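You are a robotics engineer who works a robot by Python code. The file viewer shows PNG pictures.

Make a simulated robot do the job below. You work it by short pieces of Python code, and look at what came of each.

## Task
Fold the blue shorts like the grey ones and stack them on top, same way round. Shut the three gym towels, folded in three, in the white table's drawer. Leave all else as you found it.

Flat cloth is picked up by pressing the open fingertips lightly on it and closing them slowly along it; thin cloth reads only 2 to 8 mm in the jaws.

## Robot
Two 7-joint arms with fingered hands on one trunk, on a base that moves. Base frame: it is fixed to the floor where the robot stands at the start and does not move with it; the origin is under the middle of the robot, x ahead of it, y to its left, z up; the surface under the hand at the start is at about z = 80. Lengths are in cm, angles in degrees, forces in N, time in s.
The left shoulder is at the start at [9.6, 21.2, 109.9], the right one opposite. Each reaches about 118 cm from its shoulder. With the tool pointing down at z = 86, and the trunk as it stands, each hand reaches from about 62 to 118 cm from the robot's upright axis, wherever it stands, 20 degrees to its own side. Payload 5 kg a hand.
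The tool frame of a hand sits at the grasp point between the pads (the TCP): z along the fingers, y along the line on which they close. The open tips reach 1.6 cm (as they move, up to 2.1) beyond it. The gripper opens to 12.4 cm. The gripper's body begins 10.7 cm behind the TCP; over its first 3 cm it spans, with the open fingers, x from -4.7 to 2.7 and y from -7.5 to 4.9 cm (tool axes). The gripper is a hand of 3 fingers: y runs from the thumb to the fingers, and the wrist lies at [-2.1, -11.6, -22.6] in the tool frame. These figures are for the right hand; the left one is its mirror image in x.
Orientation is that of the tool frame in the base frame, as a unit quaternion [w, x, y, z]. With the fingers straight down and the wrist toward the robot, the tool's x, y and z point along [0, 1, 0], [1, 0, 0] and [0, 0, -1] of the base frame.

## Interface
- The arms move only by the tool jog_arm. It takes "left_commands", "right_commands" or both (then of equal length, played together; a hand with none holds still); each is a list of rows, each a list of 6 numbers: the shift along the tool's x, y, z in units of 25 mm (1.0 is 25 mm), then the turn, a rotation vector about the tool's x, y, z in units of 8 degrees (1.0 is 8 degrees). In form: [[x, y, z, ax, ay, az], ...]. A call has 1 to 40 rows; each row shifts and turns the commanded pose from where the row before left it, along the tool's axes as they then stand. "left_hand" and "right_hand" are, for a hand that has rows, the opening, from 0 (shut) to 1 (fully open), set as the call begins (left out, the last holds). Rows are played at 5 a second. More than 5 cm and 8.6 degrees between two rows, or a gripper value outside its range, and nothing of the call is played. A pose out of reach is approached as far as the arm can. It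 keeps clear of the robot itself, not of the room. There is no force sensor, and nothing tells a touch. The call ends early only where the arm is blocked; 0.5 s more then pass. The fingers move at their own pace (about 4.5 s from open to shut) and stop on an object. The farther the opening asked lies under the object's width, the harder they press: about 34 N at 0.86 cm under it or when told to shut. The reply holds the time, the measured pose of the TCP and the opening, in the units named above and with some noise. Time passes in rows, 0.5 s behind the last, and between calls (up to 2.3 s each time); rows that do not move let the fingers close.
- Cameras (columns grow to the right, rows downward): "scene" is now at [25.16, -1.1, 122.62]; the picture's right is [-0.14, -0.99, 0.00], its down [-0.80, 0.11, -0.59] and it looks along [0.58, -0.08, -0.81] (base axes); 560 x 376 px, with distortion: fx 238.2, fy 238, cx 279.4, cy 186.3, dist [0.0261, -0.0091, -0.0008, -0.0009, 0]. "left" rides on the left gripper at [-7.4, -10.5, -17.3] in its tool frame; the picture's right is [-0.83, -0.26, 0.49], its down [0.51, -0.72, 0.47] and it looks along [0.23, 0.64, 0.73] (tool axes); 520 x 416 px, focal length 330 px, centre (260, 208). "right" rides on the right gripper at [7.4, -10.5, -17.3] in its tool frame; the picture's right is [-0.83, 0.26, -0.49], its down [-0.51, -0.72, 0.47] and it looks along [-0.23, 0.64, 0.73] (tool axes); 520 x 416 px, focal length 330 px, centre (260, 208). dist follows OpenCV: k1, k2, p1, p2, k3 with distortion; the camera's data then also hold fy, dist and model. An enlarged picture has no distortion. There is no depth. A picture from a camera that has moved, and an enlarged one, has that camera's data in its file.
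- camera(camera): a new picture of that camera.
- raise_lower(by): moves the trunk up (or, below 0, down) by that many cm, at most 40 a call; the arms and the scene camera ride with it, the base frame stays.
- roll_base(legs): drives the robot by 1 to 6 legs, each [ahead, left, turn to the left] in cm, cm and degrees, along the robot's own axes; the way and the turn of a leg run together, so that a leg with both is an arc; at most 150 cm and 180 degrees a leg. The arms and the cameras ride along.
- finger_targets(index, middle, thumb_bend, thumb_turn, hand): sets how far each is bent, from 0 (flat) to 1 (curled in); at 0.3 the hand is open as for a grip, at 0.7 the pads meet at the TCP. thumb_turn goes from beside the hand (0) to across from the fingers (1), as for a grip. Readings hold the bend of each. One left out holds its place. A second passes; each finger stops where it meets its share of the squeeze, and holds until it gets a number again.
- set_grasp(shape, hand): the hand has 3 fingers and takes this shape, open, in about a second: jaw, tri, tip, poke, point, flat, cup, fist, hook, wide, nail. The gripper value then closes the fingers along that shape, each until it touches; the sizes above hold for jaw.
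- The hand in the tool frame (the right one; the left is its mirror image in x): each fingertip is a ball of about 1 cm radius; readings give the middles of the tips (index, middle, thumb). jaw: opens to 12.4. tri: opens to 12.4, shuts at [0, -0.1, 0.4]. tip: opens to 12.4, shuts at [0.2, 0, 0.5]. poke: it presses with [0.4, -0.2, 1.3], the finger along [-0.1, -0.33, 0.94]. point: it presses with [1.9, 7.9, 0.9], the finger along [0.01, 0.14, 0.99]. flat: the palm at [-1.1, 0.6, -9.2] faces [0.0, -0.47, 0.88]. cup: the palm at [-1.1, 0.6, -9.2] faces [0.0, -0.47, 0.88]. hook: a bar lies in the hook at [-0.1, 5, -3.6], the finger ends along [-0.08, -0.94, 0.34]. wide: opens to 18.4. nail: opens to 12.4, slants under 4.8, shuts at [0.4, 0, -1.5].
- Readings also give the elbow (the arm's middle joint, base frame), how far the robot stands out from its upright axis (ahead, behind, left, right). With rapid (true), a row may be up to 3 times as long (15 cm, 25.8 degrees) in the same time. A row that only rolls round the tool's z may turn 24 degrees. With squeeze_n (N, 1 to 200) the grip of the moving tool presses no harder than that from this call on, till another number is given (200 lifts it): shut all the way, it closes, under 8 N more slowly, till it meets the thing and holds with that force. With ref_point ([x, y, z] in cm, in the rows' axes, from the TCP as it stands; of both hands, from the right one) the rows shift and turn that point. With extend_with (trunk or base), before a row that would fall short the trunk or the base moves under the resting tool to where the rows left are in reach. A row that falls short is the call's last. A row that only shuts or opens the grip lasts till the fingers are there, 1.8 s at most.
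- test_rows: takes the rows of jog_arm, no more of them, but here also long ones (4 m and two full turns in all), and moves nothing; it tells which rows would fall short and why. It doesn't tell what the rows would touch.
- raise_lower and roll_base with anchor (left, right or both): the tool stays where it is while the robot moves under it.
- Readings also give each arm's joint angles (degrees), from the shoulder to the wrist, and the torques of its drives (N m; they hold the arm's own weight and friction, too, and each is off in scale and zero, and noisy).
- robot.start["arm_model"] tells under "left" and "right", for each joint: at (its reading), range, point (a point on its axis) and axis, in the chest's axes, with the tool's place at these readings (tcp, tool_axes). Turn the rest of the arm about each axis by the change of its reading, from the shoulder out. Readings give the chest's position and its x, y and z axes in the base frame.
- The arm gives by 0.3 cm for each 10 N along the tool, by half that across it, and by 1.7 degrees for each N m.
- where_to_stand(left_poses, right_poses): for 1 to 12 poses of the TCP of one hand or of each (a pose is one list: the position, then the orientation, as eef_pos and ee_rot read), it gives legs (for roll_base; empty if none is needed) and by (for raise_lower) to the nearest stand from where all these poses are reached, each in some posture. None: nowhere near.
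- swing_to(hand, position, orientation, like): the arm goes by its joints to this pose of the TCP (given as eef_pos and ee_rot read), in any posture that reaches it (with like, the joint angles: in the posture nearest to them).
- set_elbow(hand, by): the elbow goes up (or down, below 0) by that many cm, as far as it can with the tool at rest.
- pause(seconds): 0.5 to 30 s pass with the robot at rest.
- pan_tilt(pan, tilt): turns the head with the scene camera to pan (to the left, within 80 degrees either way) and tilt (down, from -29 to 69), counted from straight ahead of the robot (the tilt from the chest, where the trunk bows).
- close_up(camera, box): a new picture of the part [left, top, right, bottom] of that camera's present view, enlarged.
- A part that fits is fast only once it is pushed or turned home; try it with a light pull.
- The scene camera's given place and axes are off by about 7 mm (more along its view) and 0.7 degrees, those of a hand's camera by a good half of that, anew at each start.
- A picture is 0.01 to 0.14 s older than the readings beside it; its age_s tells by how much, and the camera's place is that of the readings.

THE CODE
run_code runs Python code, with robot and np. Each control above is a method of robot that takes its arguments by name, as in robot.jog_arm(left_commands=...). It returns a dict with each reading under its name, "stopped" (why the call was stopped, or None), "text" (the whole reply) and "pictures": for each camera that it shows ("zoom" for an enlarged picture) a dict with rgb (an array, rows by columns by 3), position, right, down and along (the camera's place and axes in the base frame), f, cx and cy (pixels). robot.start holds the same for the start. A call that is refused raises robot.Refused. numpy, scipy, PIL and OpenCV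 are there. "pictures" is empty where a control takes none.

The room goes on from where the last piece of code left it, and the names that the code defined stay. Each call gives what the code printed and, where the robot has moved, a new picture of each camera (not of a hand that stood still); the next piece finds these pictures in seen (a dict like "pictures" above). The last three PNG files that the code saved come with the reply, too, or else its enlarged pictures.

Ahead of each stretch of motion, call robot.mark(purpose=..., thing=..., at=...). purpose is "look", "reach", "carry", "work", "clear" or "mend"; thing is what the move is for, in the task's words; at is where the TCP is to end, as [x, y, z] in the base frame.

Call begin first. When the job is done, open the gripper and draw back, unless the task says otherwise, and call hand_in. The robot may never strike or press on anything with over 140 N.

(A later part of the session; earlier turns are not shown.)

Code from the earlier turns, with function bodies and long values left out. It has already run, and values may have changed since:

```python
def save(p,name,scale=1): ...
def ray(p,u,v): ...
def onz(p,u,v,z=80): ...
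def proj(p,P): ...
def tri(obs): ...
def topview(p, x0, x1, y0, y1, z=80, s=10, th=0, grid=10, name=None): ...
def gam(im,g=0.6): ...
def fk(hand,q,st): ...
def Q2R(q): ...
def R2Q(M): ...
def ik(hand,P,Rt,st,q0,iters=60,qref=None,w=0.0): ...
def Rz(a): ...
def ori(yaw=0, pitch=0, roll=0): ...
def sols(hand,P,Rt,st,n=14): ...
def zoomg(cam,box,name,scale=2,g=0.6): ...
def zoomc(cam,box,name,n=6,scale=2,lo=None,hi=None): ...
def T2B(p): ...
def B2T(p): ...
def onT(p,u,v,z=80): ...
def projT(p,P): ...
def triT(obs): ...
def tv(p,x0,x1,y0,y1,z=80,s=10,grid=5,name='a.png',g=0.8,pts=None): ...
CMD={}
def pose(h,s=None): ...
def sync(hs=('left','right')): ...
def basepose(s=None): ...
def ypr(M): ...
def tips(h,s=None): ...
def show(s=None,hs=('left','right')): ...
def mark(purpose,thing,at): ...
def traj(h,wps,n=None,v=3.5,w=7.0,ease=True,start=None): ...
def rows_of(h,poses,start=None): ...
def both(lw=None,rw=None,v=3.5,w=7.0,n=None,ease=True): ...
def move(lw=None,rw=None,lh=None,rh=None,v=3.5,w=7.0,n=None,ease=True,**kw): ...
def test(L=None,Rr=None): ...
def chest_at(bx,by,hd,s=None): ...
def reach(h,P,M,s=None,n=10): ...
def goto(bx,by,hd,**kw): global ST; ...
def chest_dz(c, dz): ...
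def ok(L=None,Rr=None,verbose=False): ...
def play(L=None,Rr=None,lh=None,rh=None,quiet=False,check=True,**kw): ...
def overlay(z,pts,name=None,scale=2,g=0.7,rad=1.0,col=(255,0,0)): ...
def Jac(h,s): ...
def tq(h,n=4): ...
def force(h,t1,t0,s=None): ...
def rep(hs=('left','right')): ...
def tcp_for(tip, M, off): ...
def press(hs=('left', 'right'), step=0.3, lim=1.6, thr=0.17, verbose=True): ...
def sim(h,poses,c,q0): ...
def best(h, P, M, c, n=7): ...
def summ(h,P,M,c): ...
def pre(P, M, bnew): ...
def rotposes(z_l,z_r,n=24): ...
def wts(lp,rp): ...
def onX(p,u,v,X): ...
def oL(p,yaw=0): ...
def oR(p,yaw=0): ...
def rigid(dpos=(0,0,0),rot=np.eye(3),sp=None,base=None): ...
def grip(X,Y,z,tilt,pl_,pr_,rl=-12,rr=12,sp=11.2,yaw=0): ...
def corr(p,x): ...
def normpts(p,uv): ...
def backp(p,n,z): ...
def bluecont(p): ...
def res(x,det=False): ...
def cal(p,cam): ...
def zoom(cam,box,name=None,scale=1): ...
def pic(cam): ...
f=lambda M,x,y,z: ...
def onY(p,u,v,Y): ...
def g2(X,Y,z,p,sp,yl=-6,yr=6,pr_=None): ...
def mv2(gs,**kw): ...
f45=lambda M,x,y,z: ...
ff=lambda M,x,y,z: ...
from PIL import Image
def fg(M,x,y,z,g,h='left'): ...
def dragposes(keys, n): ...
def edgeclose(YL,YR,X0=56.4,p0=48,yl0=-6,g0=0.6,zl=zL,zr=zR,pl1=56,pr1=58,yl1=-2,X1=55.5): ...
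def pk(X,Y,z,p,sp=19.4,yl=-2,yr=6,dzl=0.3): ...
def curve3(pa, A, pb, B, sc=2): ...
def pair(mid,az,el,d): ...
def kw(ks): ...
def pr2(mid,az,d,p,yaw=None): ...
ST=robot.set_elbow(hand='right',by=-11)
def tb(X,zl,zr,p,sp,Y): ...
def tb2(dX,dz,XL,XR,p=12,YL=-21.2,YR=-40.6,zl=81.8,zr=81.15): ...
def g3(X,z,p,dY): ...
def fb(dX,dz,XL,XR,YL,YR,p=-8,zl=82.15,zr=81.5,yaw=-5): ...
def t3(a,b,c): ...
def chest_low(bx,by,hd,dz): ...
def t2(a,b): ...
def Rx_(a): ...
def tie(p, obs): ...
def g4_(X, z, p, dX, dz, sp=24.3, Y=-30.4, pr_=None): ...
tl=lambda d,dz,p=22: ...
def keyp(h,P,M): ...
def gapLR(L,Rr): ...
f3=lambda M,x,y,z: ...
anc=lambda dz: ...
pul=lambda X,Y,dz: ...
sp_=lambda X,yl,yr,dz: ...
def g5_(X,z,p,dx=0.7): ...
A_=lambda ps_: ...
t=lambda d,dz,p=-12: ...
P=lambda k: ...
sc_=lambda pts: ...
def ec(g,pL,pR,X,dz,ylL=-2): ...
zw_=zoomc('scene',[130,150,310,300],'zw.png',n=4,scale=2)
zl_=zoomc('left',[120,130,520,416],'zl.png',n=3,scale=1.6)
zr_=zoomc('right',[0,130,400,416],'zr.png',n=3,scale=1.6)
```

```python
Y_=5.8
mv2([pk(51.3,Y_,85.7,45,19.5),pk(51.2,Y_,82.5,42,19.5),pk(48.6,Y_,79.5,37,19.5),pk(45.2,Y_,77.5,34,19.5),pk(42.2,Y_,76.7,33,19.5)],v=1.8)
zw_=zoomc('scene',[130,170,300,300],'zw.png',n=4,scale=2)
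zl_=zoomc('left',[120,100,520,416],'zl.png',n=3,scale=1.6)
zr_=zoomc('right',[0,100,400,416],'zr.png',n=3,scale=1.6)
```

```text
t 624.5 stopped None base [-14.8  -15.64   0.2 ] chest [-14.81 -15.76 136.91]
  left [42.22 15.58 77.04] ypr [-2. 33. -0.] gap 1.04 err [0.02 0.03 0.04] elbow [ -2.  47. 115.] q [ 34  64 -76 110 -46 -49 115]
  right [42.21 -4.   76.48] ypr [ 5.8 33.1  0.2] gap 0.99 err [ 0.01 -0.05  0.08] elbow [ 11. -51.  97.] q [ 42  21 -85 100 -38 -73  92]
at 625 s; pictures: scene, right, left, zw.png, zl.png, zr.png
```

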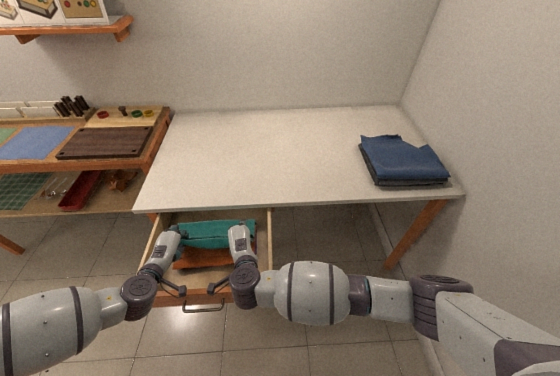

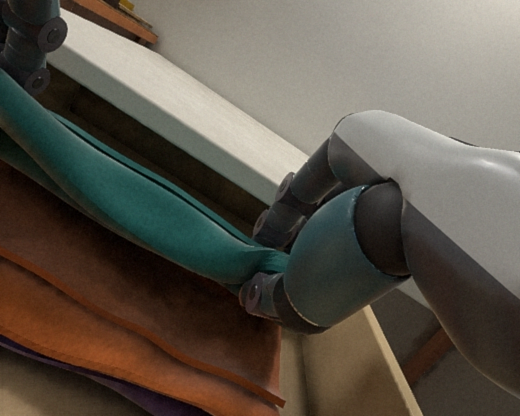

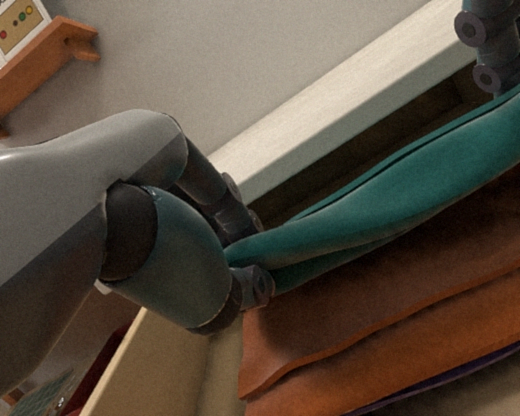

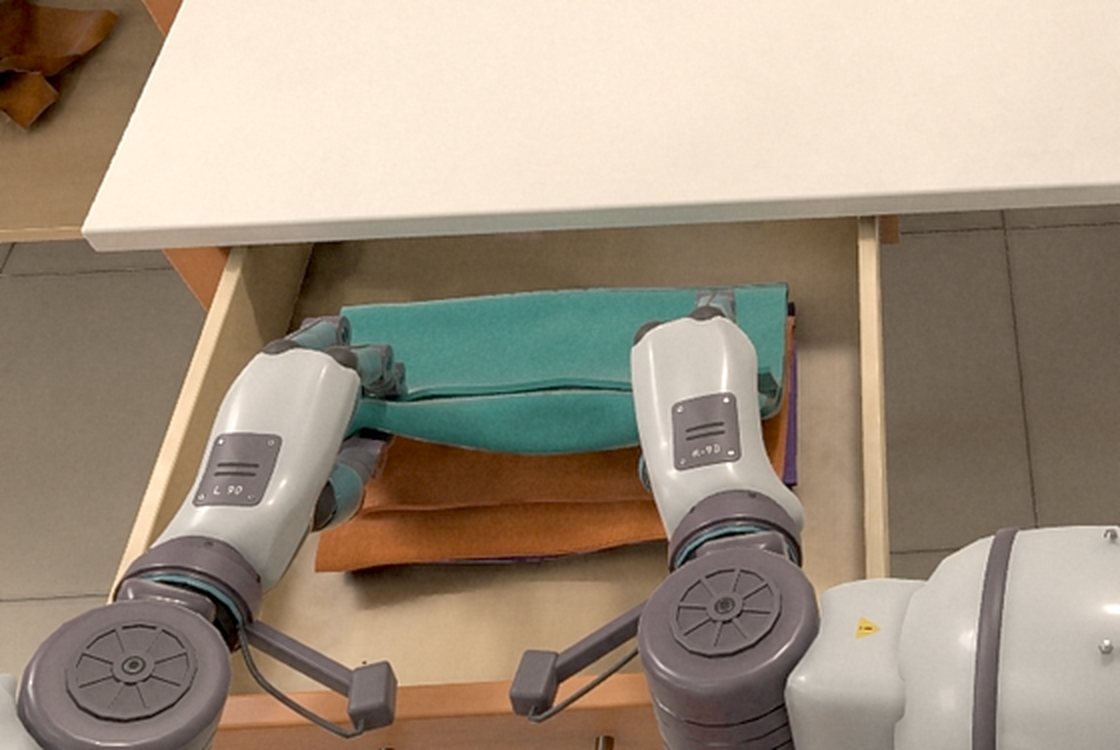

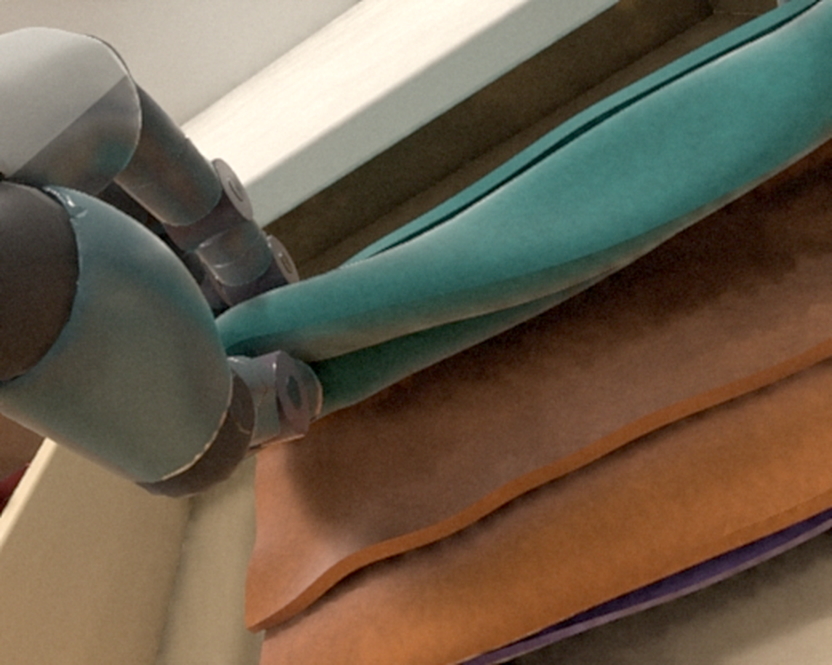

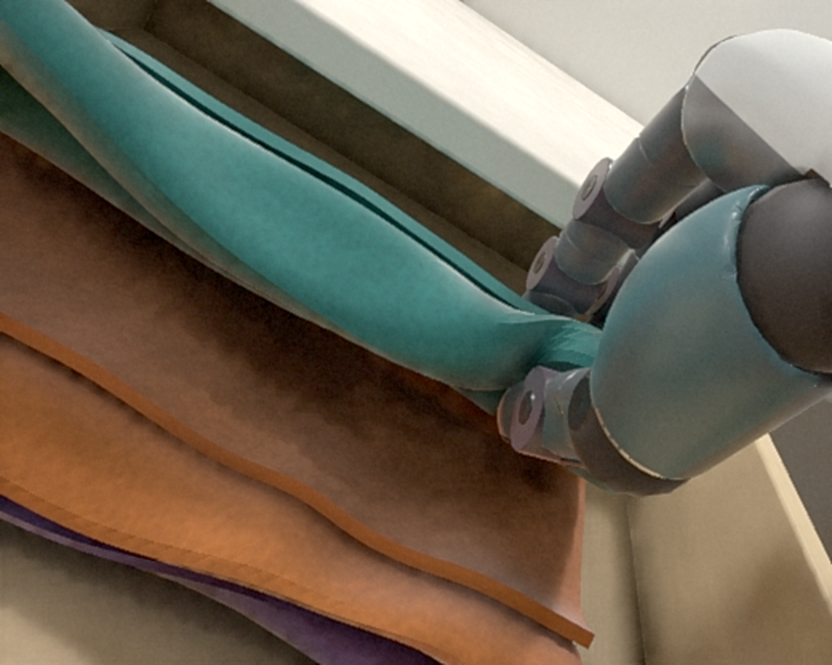

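```python
mark('clear','green towel',[38,5.8,88])
gs=[pk(41.4,Y_,76.8,30,19.5),pk(39.1,Y_,77.0,23,19.5),pk(36.6,Y_,77.7,16,19.5),pk(35.8,Y_,80.8,15,19.5),pk(38,Y_,87,18,19.5)]
L,Rr=both([a for a,b in gs],[b for a,b in gs],1.6,5.0,None,True)
play([CMD['left']]*4+L,[CMD['right']]*4+Rr,lh=0.38,rh=0.38)
zw_=zoomc('scene',[150,195,290,295],'zw.png',n=4,scale=2)
zl_=zoomc('left',[160,130,520,416],'zl.png',n=3,scale=1.6)
zr_=zoomc('right',[0,130,360,416],'zr.png',n=3,scale=1.6)
```

```text
t 628.9 stopped None base [-14.8  -15.64   0.2 ] chest [-14.87 -15.77 136.93]
  left [37.94 15.51 87.37] ypr [-2.  17.9  0.1] gap 4.76 err [-0.06 -0.04  0.07] elbow [ -3.  51. 124.] q [ 46  75 -77 128  -9 -50  91]
  right [37.96 -3.99 86.75] ypr [ 6.  17.8 -0.2] gap 4.69 err [-0.04 -0.04  0.05] elbow [ 14. -52. 100.] q [ 46  22 -79 117 -14 -87  76]
at 629 s; pictures: scene, right, left, zw.png, zl.png, zr.png
```

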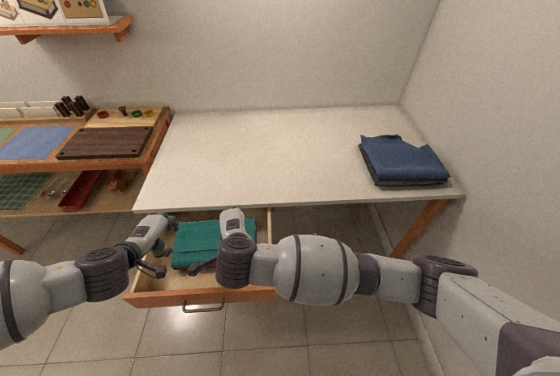

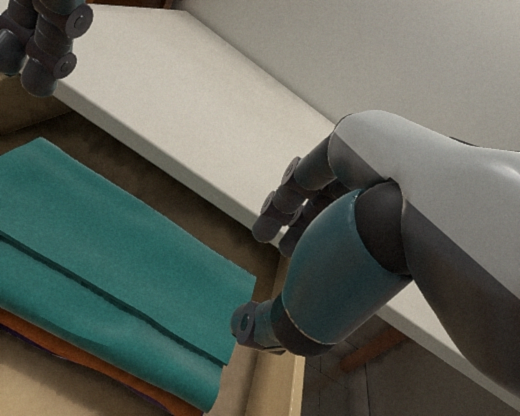

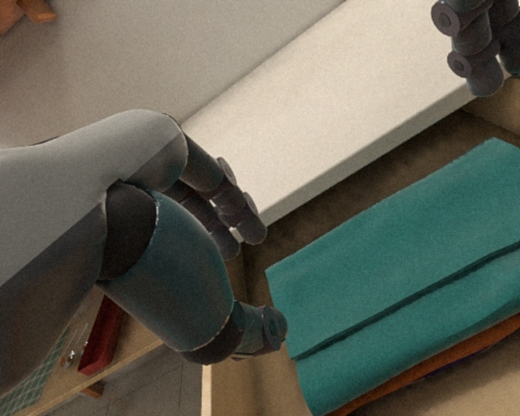

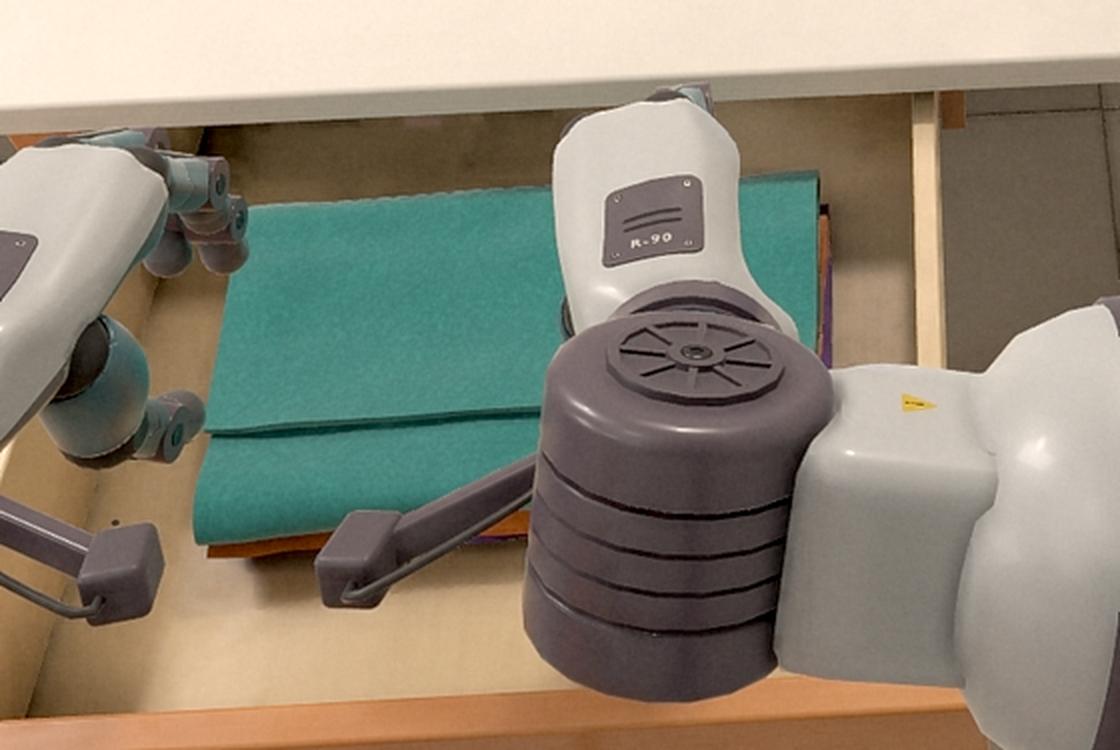

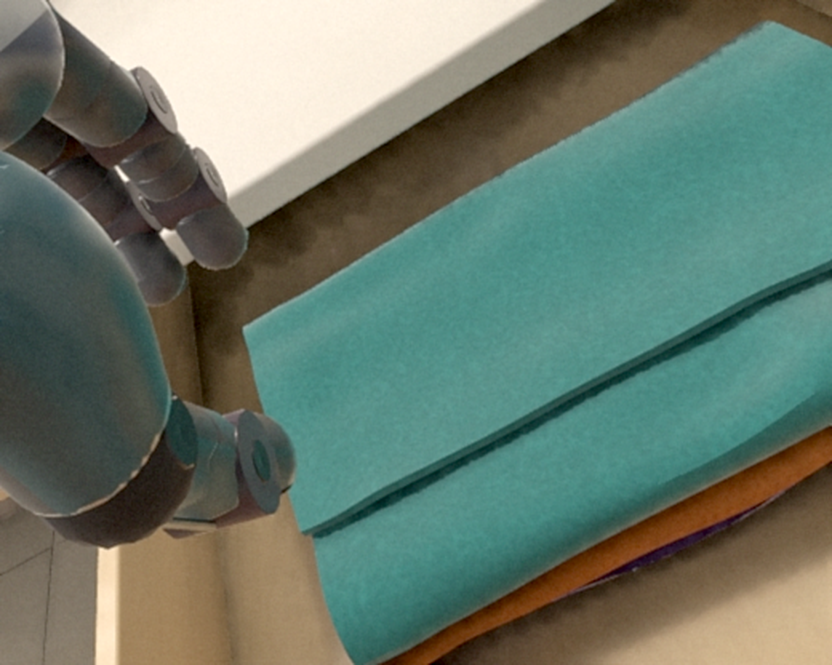

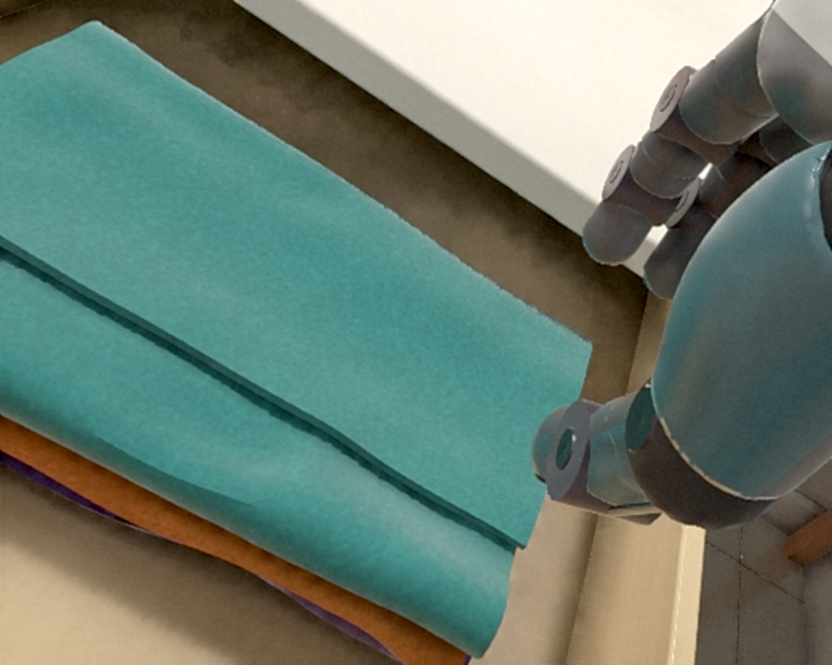

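```python
s=1.6
print('far left',triT([(zl_,244/s,327/s),(zr_,90/s,20/s)]))
print('far right',triT([(zl_,768/s,20/s),(zr_,592/s,347/s)]),triT([(zl_,768/s,20/s),(zw_,815/2,171/2)]),triT([(zr_,592/s,347/s),(zw_,815/2,171/2)]))
print('outer left',triT([(zl_,302/s,531/s),(zw_,205/2,430/2)]))
print('outer edge');curve3(zl_,sc_([(400,483),(520,422),(640,355),(760,297),(825,268)]),zw_,[(205,430),(300,423),(400,417),(470,409),(540,406),(700,402)])
curve3(zr_,sc_([(5,240),(120,305),(230,372),(330,428)]),zw_,[(205,430),(300,423),(400,417),(470,409),(540,406),(700,402)])
print('roll side');curve3(zl_,sc_([(315,560),(320,590),(332,625),(352,660)]),zw_,[(210,440),(206,460),(200,480),(194,505),(193,525),(196,543)])
print('slab low');curve3(zl_,sc_([(260,220),(400,132),(560,35)]),zw_,[(0,136),(300,122),(600,107),(900,92)])
curve3(zr_,sc_([(260,18),(400,110),(560,222)]),zw_,[(0,136),(300,122),(600,107),(900,92)])
for nm,p,pts in (('L',zl_,[(260,220),(400,132),(560,35)]),('R',zr_,[(260,18),(400,110),(560,222)])): print(nm,[onX(p,u/s,v/s,55.4).round(1) for u,v in pts])
print(B2T(zl_['position']),B2T(zr_['position']))
```

```text
far left (array([50.18, 19.56, 76.45]), array([0.36, 0.36]))
far right (array([53.21, -8.67, 73.85]), array([0.34, 0.34])) (array([53.66, -8.88, 73.79]), array([0.1, 0.1])) (array([54.11, -8.93, 72.79]), array([0.15, 0.15]))
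outer left (array([39.1 , 18.87, 76.59]), array([0.08, 0.08]))
outer edge
(500.0, 603.75) -> [293. 424.] [39.3 14.9 76.2] 0.0
(650.0, 527.5) -> [397. 417.] [39.4 10.2 76.1] 0.01
(800.0, 443.75) -> [492. 408.] [39.3  5.6 76.6] 0.01
(950.0, 371.25) -> [579. 405.] [39.1  1.6 76.6] 0.01
(1031.25, 335.0) -> [626. 404.] [39.2 -0.5 76.3] 0.01
(6.25, 300.0) -> [326. 421.] [41.9 15.3 71.5] 0.04
(150.0, 381.25) -> [425. 414.] [41.9 10.4 71.6] 0.02
(287.5, 465.0) -> [528. 407.] [42.3  5.5 71. ] 0.0
(412.5, 535.0) -> [613. 404.] [41.1  0.9 72.9] 0.01
roll side
(393.75, 700.0) -> [210. 440.] [41.9 21.3 70.3] 0.02
(400.0, 737.5) -> [207. 457.] [43.9 23.8 64.8] 0.0
(415.0, 781.25) -> [196. 495.] [38.7 21.  70.8] 0.0
(440.0, 825.0) -> [193. 526.] [34.9 18.6 75.6] 0.01
slab low
(325.0, 275.0) -> [310. 121.] [55.3 16.7 78.3] 0.01
(500.0, 165.0) -> [476. 113.] [55.1  8.1 78.5] 0.05
(700.0, 43.75) -> [643. 105.] [54.9 -0.5 78.5] 0.03
(325.0, 22.5) -> [348. 120.] [56.2 15.3 77.1] 0.06
(500.0, 137.5) -> [507. 112.] [55.9  6.9 77.5] 0.04
(700.0, 277.5) -> [703. 102.] [55.9 -3.4 77.3] 0.02
L [array([55.4, 16.7, 78.2]), array([55.4,  8.2, 78.3]), array([55.4, -0.6, 78.2])]
R [array([55.4, 15.1, 77.6]), array([55.4,  6.9, 77.8]), array([55.4, -3.3, 77.6])]
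[ 22.65   8.59 100.5 ] [ 21.75   1.91 100.51]
at 629 s; pictures: none, as the robot has not moved
```

```python
print([onY(zl_,u/s,v/s,18.8).round(1) for u,v in ((244,327),(265,410),(302,531),(315,560),(320,590),(332,625),(352,660))])
print([onY(zw_,u/2,v/2,18.8).round(1) for u,v in ((228,290),(205,430),(210,440),(206,460),(200,480),(194,505),(193,525),(196,543))])
zf_=zoomc('scene',[115,270,295,330],'zf.png',n=4,scale=2)
tipc=[0.35,1.0,0.5]
pt=lambda X,z,p,Y=17.5,yaw=0:(tcp_for([X,Y,z],ori(yaw,p,0),tipc),ori(yaw,p,0))
wl=[([27,17,86],ori(-2,28,0)),pt(20.5,80,38),pt(20.5,74.5,44),pt(23.2,72.6,48),pt(40,71.5,68),pt(52,70.7,79),pt(57.5,70.5,80)]
Lp=traj('left',wl,v=2.5)
o=sim('left',Lp,ST,ST['left_joint angles'])
for i in range(0,len(o),2): print(Lp[i][0].round(),o[i][0].round(),round(o[i][1],2),o[i][2][3].round(),o[i][2][6].round())
print(ok(Lp,None))
```

```text
[array([48.5, 18.8, 78.4]), array([43.9, 18.8, 78. ]), array([38.9, 18.8, 76.9]), array([38. , 18.8, 76.4]), array([36.9, 18.8, 76.5]), array([35.8, 18.8, 76.2]), array([35. , 18.8, 75.2])]
[array([45.7, 18.8, 77.9]), array([39.1, 18.8, 76.5]), array([39. , 18.8, 75.8]), array([38. , 18.8, 75.7]), array([37. , 18.8, 75.8]), array([35.8, 18.8, 75.7]), array([35.1, 18.8, 75.3]), array([34.6, 18.8, 74.6])]
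[38. 16. 87.] [ 45.  75. -77. 128. -11. -50.  92.] 0.01 [ -4.  51. 124.] [ 24.  18. 102.]
[35. 16. 87.] [ 42.  77. -78. 130. -18. -51.  97.] 0.0 [ -5.  51. 125.] [ 21.  19. 101.]
[31. 17. 87.] [ 36.  80. -80. 132. -32. -54. 107.] 0.0 [ -7.  52. 126.] [ 16.  19. 100.]
[26. 17. 86.] [ 30.  81. -83. 133. -47. -59. 116.] 0.0 [ -9.  52. 127.] [10. 20. 98.]
[21. 17. 83.] [ 23.  79. -87. 130. -62. -68. 123.] 0.0 [-10.  52. 124.] [ 4. 19. 93.]
[19. 17. 79.] [ 20.  74. -89. 123. -71. -74. 128.] 0.0 [-10.  50. 120.] [ 2. 19. 87.]
[20. 17. 74.] [ 19.  67. -89. 112. -78. -78. 134.] 0.0 [-10.  48. 115.] [ 1. 19. 81.]
[24. 17. 72.] [ 21.  62. -88. 104. -81. -79. 137.] 0.0 [ -8.  46. 111.] [ 5. 19. 77.]
[29. 17. 71.] [ 23.  58. -86.  97. -84. -79. 140.] 0.0 [ -7.  44. 109.] [10. 19. 74.]
[35. 17. 71.] [ 26.  54. -85.  89. -87. -80. 144.] 0.0 [ -5.  42. 107.] [15. 19. 72.]
[40. 17. 71.] [ 28.  49. -84.  80. -90. -82. 148.] 0.0 [ -2.  39. 104.] [20. 19. 70.]
[45. 17. 70.] [ 31.  44. -83.  71. -92. -83. 153.] 0.0 [  1.  36. 102.] [25. 19. 68.]
[50. 17. 70.] [ 34.  37. -82.  59. -94. -84. 159.] 0.0 [  4.  32. 100.] [30. 19. 66.]
[54. 17. 70.] [ 37.  32. -82.  49. -95. -84. 164.] 0.0 [ 7. 28. 99.] [35. 19. 65.]
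[56. 17. 70.] [ 39.  30. -82.  43. -95. -83. 167.] 0.02 [ 8. 26. 99.] [37. 19. 65.]
True
at 629 s; pictures: scene, zf.png
```

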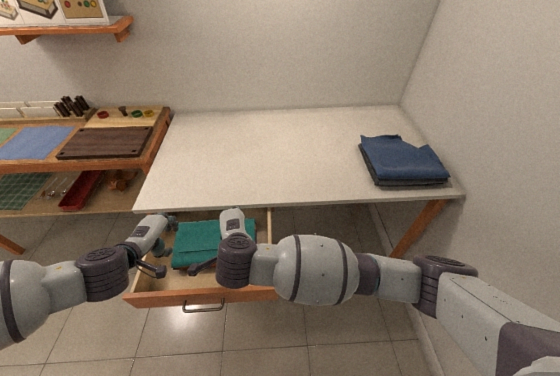

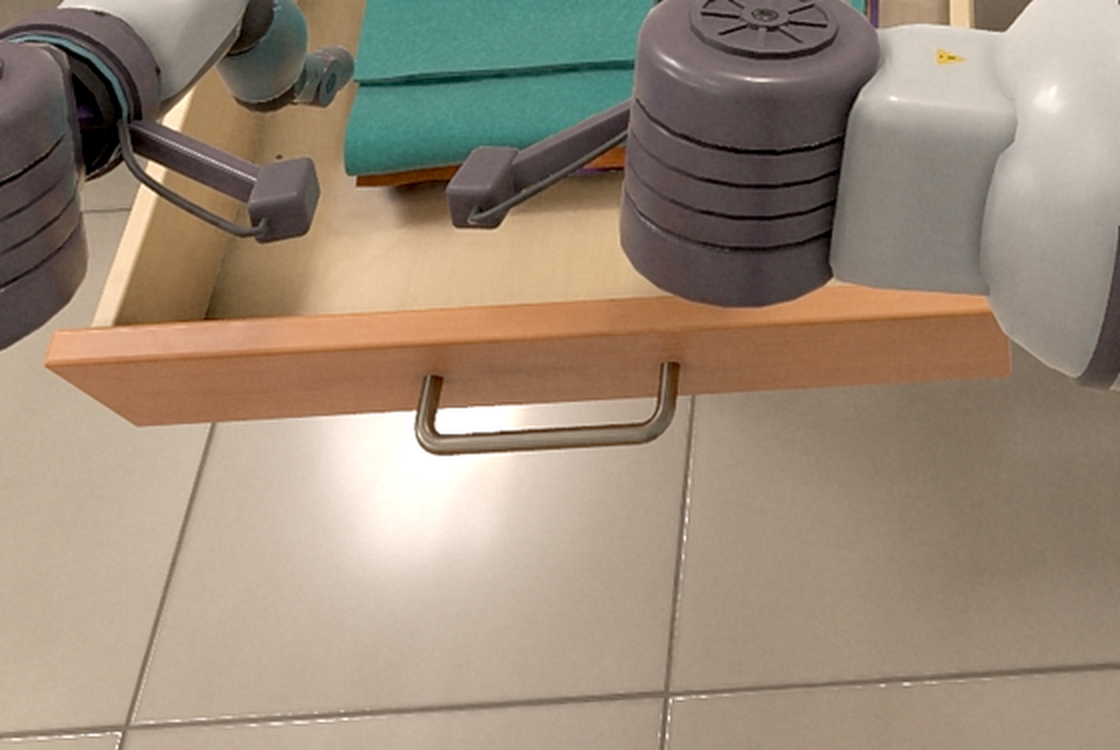

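```python
print([onX(zf_,u/2,v/2,24.3).round(1) for u,v in ((47,365),(140,425),(1010,375),(430,378),(670,365))],[onT(zf_,u/2,v/2,77.6).round(1) for u,v in ((47,365),(58,332),(600,340))])
for yaw in (0,-12,-22):
    wl=[([27,17,86],ori(yaw/3,26,0)),pt(20.7,80,33,yaw=yaw*.7),pt(20.7,75,38,yaw=yaw),pt(23.2,73,42,yaw=yaw),pt(40,71.3,58,yaw=yaw),pt(52,70.2,68,yaw=yaw),pt(57.5,70,70,yaw=yaw)]
    Lp=traj('left',wl,v=2.5);o=sim('left',Lp,ST,ST['left_joint angles'])
    print(yaw,[o[i][0].round().astype(int).tolist() for i in (8,12,20,-1)],o[10][2][5:].round())
Rp=traj('right',[([37,-14,91],ori(12,22,0)),([35,-33,92],ori(25,28,0))],v=2.5);o=sim('right',Rp,ST,ST['right_joint angles']);print(len(Rp),o[-1][0].round(),o[-1][2].round())
```

```text
[array([24.3, 29.3, 78. ]), array([24.3, 29.1, 68.4]), array([ 24.3, -16.5,  66.9]), array([24.3, 12.8, 72.6]), array([24.3,  0.8, 72.2])] [array([24.4, 29.5, 77.6]), array([26. , 29.6, 77.6]), array([23.9,  3.1, 77.6])]
0 [[25, 80, -86, 132, -56, -66, 120], [20, 69, -89, 116, -72, -73, 131], [29, 53, -84, 88, -82, -73, 143], [39, 36, -83, 56, -90, -73, 159]] [[-3. 19. 91.]
 [ 3. 19. 89.]]
-12 [[25, 82, -86, 130, -61, -58, 123], [21, 73, -89, 113, -83, -63, 138], [30, 56, -84, 85, -95, -66, 155], [47, 38, -99, 53, -90, -75, 170]] [[-2. 23. 91.]
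 [ 3. 22. 89.]]
-22 [[26, 84, -86, 129, -65, -52, 126], [23, 75, -89, 110, -93, -55, 146], [32, 57, -85, 81, -107, -63, 166], [45, 41, -92, 56, -101, -69, 170]] [[-1. 26. 91.]
 [ 4. 24. 89.]]
14 [ 43.  71. -76. 134. -22. -40.  85.] [[-13. -29. 137.]
 [-13. -37. 137.]
 [-10. -51. 133.]
 [ -2. -81. 121.]
 [  6. -70. 115.]
 [ 17. -44. 106.]
 [ 22. -42. 104.]]
at 629 s; pictures: none, as the robot has not moved
```

```python
wl=[([28,17,86],ori(0,26,0)),pt(20.9,80.5,33),pt(20.6,75,38),pt(22.2,73.1,41)]
L1=traj('left',wl,v=2.4)
L2=traj('left',[pt(23.3,72.9,42),pt(40.5,71.3,58)],v=1.5,start=L1[-1])
Rp=traj('right',[([38.5,-11,92],ori(12,22,0)),([40,-22,95],ori(26,26,0))],n=len(L1))
o=sim('right',Rp,ST,ST['right_joint angles']);print(o[-1][2][3].round(),len(L1),len(L2))
mark('reach','drawer',L1[-1][0])
play(L1,Rp,lh=0,rh=0.6)
print(tips('left').round(1))
t0={h:np.array(ST[h+'_joint torques']) for h in ('left','right')}
mark('work','drawer',L2[-1][0])
play(L2,None)
zw_=zoomc('scene',[125,180,295,290],'zw.png',n=4,scale=2)
zr_=zoomc('right',[0,150,330,416],'zr.png',n=3,scale=1.6)
```

```text
[  8. -74. 115.] 14 15
t 632.3 stopped None base [-14.8  -15.65   0.2 ] chest [-14.83 -15.78 136.9 ]
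  left [21.08 17.1  72.89] ypr [-0.3 40.9  0.2] gap 0.0 err [-0.04 -0.05  0.07] elbow [ -9.  48. 115.] q [ 20  68 -89 113 -74 -73 132]
  right [ 40.01 -22.04  95.08] ypr [26.2 26.1 -0. ] gap 7.23 err [ 0.01 -0.04  0.08] elbow [  8. -74. 114.] q [ 51  55 -76 132  -5 -51  70]
[[21.7 16.2 72.8]
 [21.6 18.5 72.8]
 [20.9 17.3 72.6]]
t 635.9 stopped None base [-14.8  -15.64   0.2 ] chest [-14.85 -15.79 136.86]
  left [39.2  17.1  70.83] ypr [ 0.3 58.1 -0.1] gap 0.0 err [-0.35 -0.05  0.11] elbow [ -3.  42. 107.] q [ 29  54 -84  90 -82 -73 143]
at 636 s; pictures: scene, right, left, zw.png, zr.png
```

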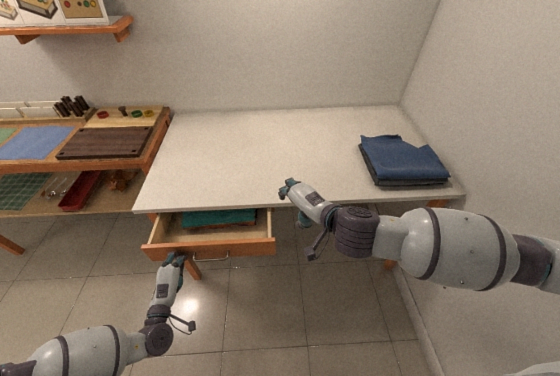

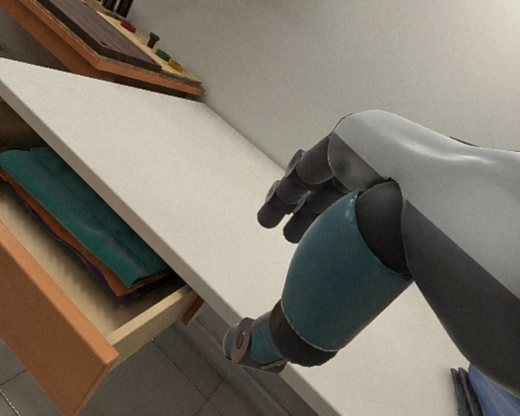

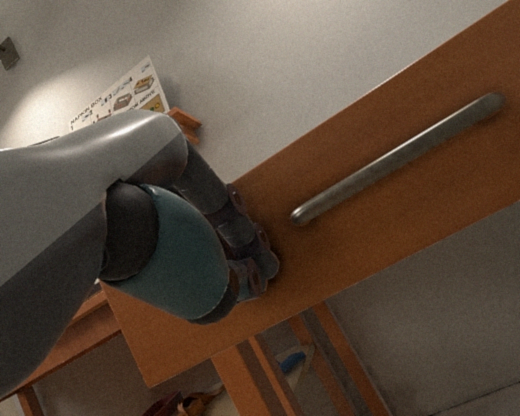

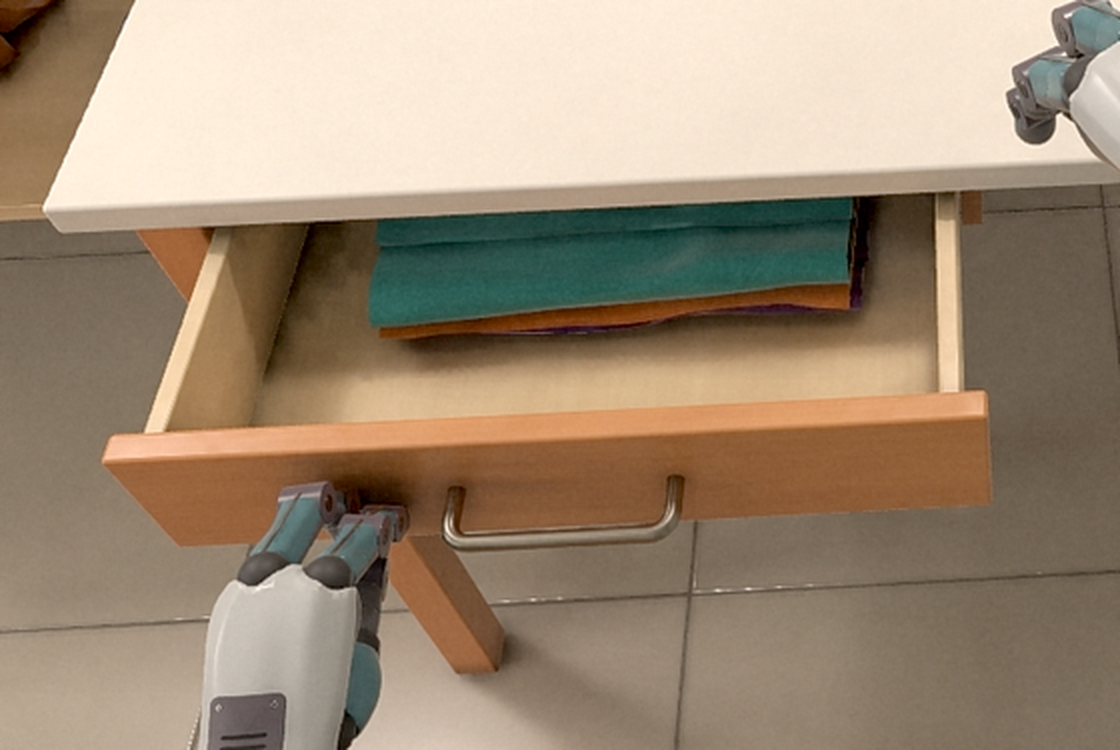

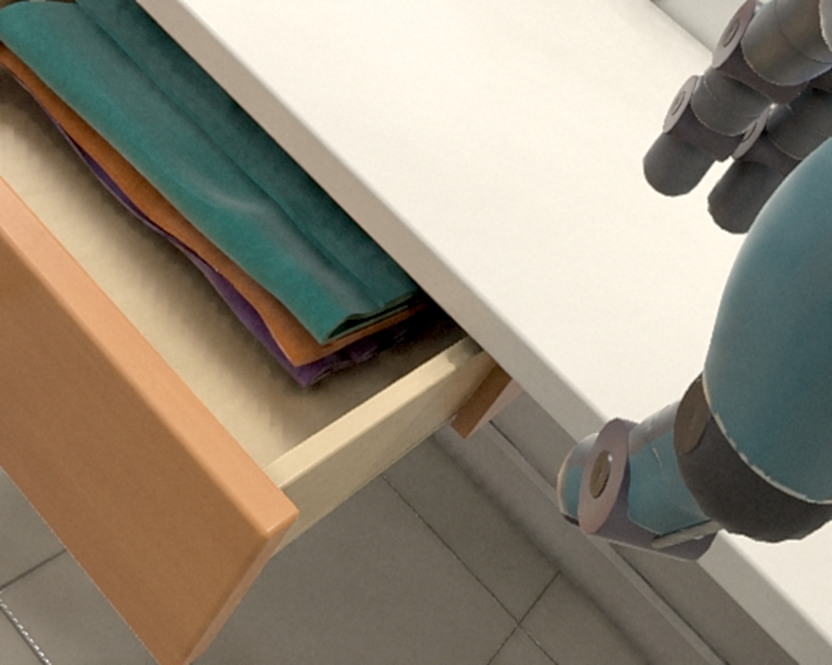

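```python
print(force('left',ST['left_joint torques'],t0['left']).round(1),tips('left').round(1))
print([onT(zw_,u/2,v/2,77.6).round(1) for u,v in ((103,463),(500,442),(987,415))],[onT(zw_,u/2,v/2,77.6).round(1) for u,v in ((300,222),(700,204))])
L3=traj('left',[pt(51,70.3,67),pt(56.6,70,70)],v=1.5)
mark('work','drawer',L3[-1][0])
play(L3,None)
print(tips('left').round(1))
zw_=zoomc('scene',[125,180,295,290],'zw.png',n=4,scale=2)
zr_=zoomc('right',[0,150,330,416],'zr.png',n=3,scale=1.6)
```

```text
[-22.8   0.4   4.9] [[39.8 16.2 70.9]
 [39.6 18.5 71. ]
 [39.2 17.5 70.6]]
[array([40.8, 29.5, 77.6]), array([40.7,  8.9, 77.6]), array([ 40.5, -16.7,  77.6])] [array([55.9, 23. , 77.6]), array([55.6, -0.4, 77.6])]
t 638.8 stopped None base [-14.8  -15.64   0.2 ] chest [-14.9  -15.8  136.91]
  left [55.48 17.08 69.31] ypr [-0.1 69.8 -0.1] gap 0.0 err [-0.3  -0.07  0.08] elbow [  7.  32. 101.] q [ 39  38 -84  59 -89 -73 158]
[[56.  16.2 69.4]
 [55.9 18.5 69.5]
 [55.5 17.4 69.1]]
at 639 s; pictures: scene, left, zw.png, zr.png
```

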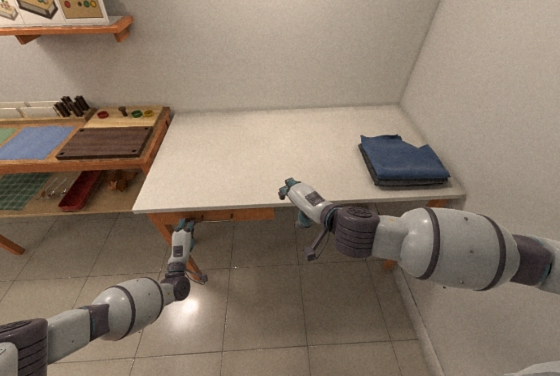

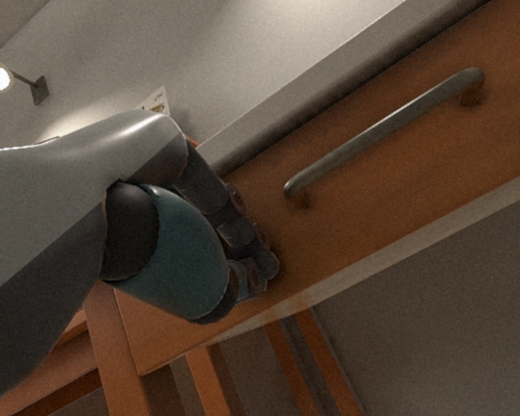

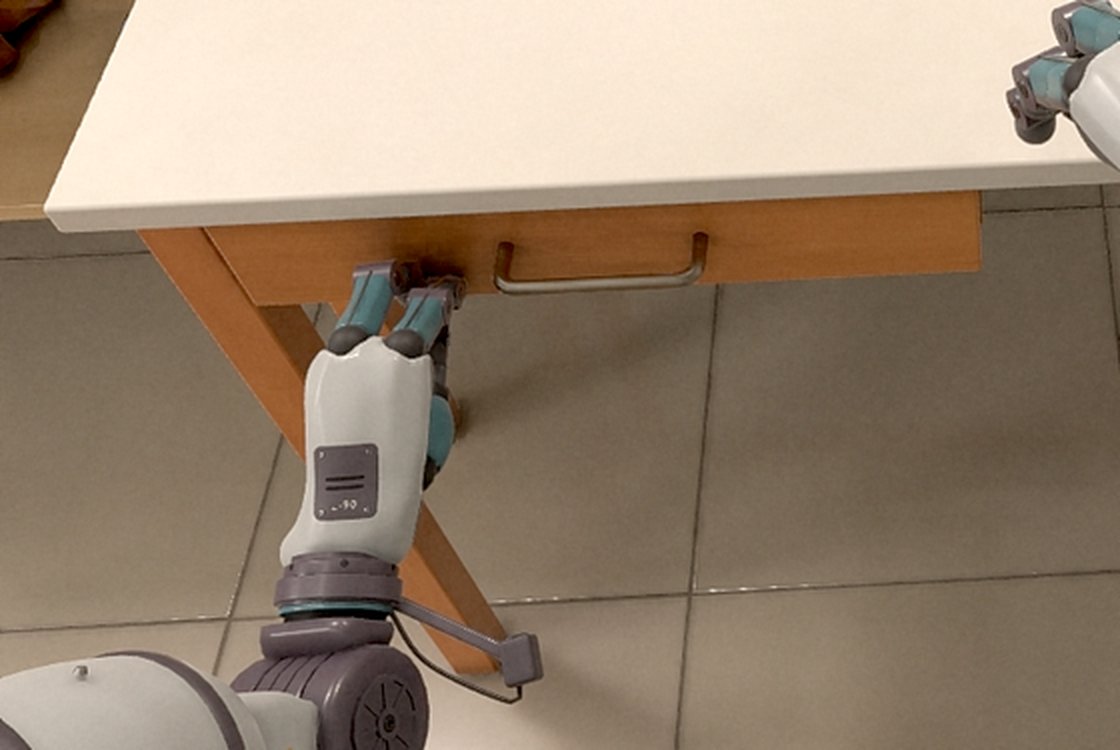

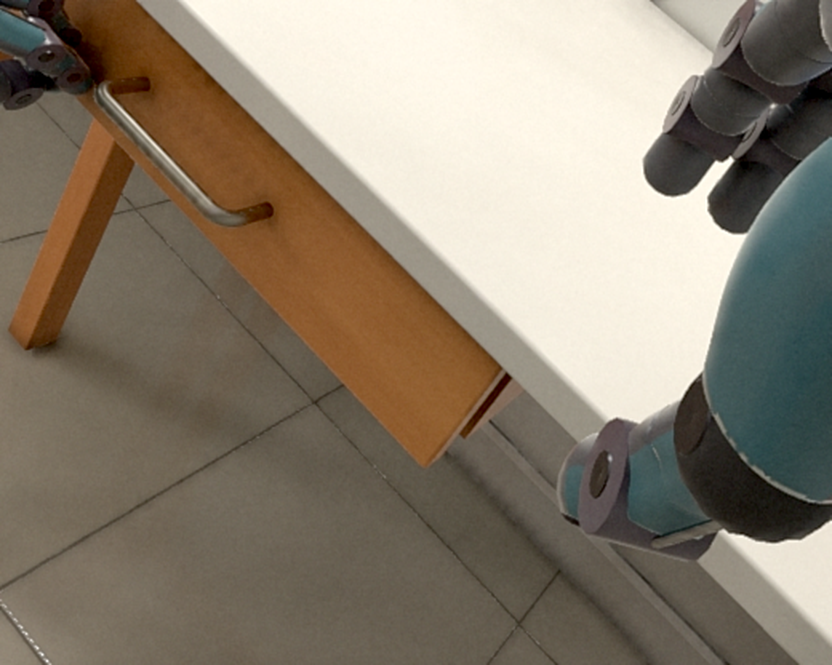

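```python
for step in (1.2,0.4,0.3,0.3,0.3):
    P,M=CMD['left'];n=3 if step>1 else 1
    play([(P+[step*(i+1)/n,0,0],M) for i in range(n)],None,quiet=True,check=False)
    lag=CMD['left'][0][0]-pose('left')[0][0];print(round(CMD['left'][0][0],2),'lag',round(lag,2),tips('left')[:,0].round(2),ST['stopped'])
    if lag>0.62 or ST['stopped']: break
zw_=zoomc('scene',[125,180,295,290],'zw.png',n=4,scale=2)
zr_=zoomc('right',[140,230,260,340],'zr.png',n=4,scale=1.6)
zl_=zoomc('left',[40,260,200,400],'zl.png',n=4,scale=1.6)
```

```text
56.99 lag 0.21 [57.28 57.18 56.84] None
57.39 lag 0.39 [57.49 57.4  57.06] None
57.69 lag 0.65 [57.53 57.44 57.06] None
at 641 s; pictures: scene, left, zw.png, zr.png, zl.png
```

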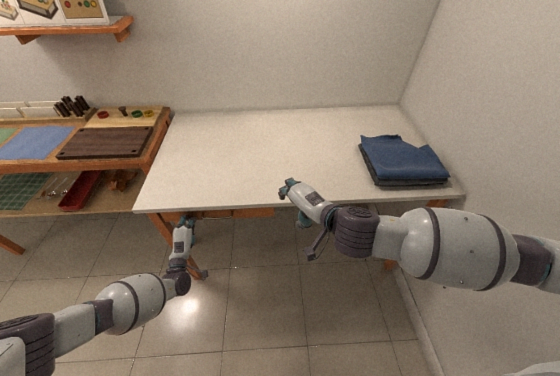

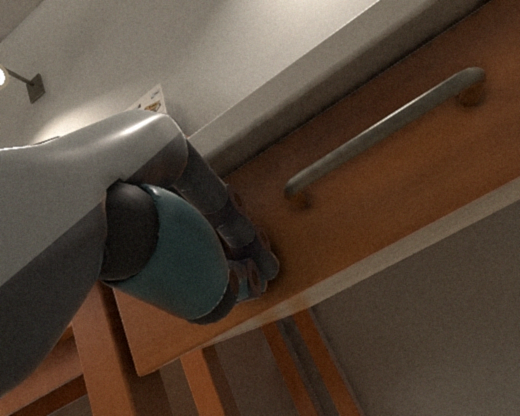

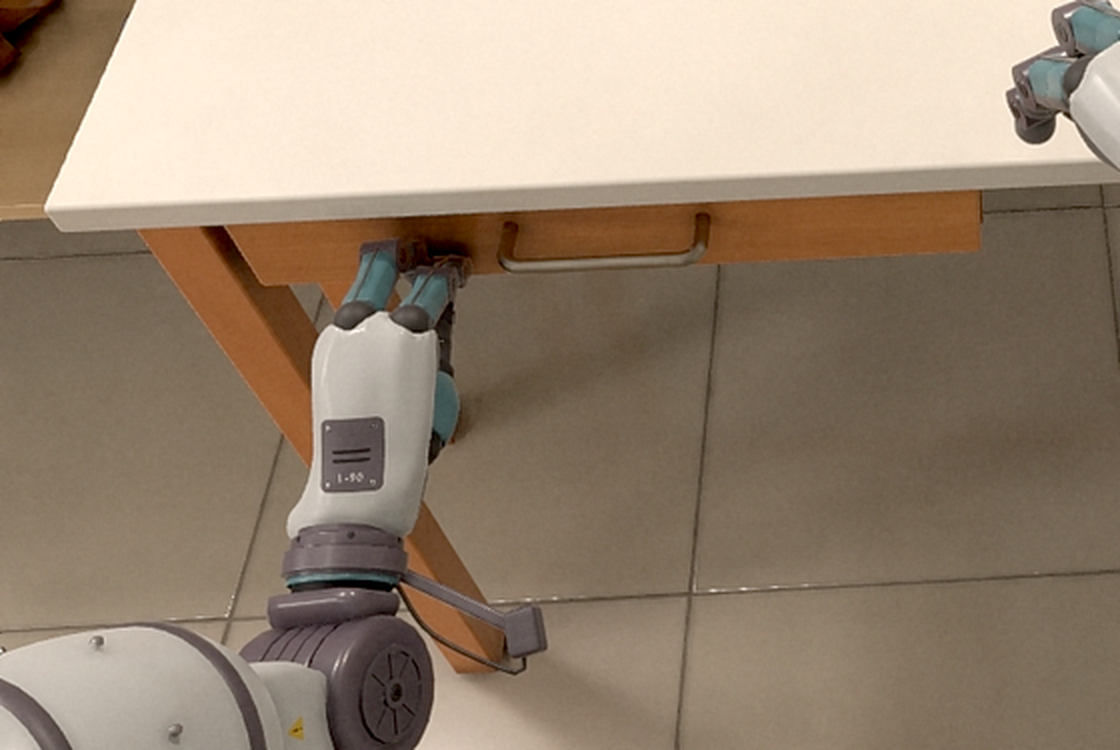

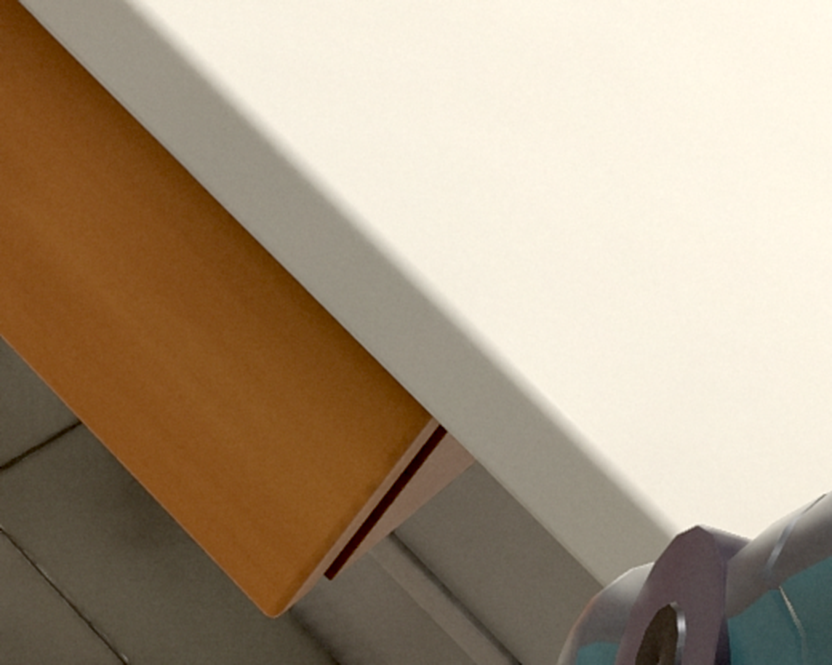

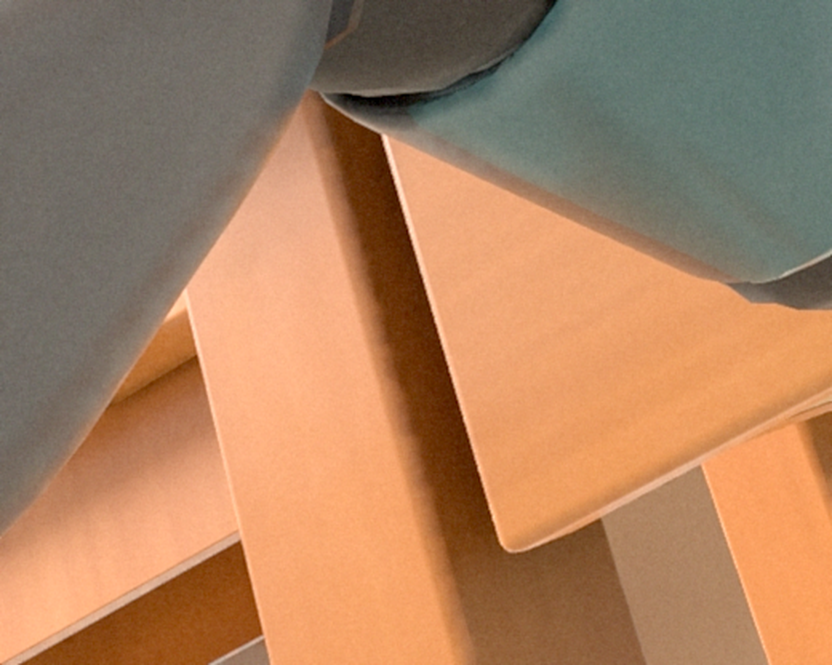

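```python
L4=traj('left',[([51,17.1,70.3],ori(0,67,0)),([44,18,76],ori(-2,54,0)),([41,18,88],ori(-4,36,0))],v=2.2)
R4=traj('right',[([39,-23,95.5],None)],n=len(L4))
mark('clear','drawer',[41,18,88])
play(L4[:3],R4[:3],quiet=True) if False else None
play(L4,R4,lh=0.8,rh=0.8)
ps=pic('scene');Image.fromarray(gam(ps['rgb'],0.85)).resize((1120,752),Image.LANCZOS).save('s.png')
zb_=zoomc('scene',[345,120,465,200],'zb.png',n=6,scale=2)
zw_=zoomc('scene',[125,180,295,290],'zw.png',n=4,scale=2)
```

```text
t 644.2 stopped None base [-14.8  -15.64   0.2 ] chest [-14.79 -15.77 136.87]
  left [40.98 18.03 88.08] ypr [-4.1 35.9  0.2] gap 10.02 err [-0.02  0.03  0.08] elbow [ -4.  51. 124.] q [ 42  76 -80 122 -44 -49 115]
  right [ 39.   -23.03  95.58] ypr [26.2 26.1 -0. ] gap 10.07 err [-0.   -0.03  0.08] elbow [  6. -75. 115.] q [ 51  57 -75 133  -5 -51  70]
at 644 s; pictures: scene, right, left, s.png, zb.png, zw.png
```

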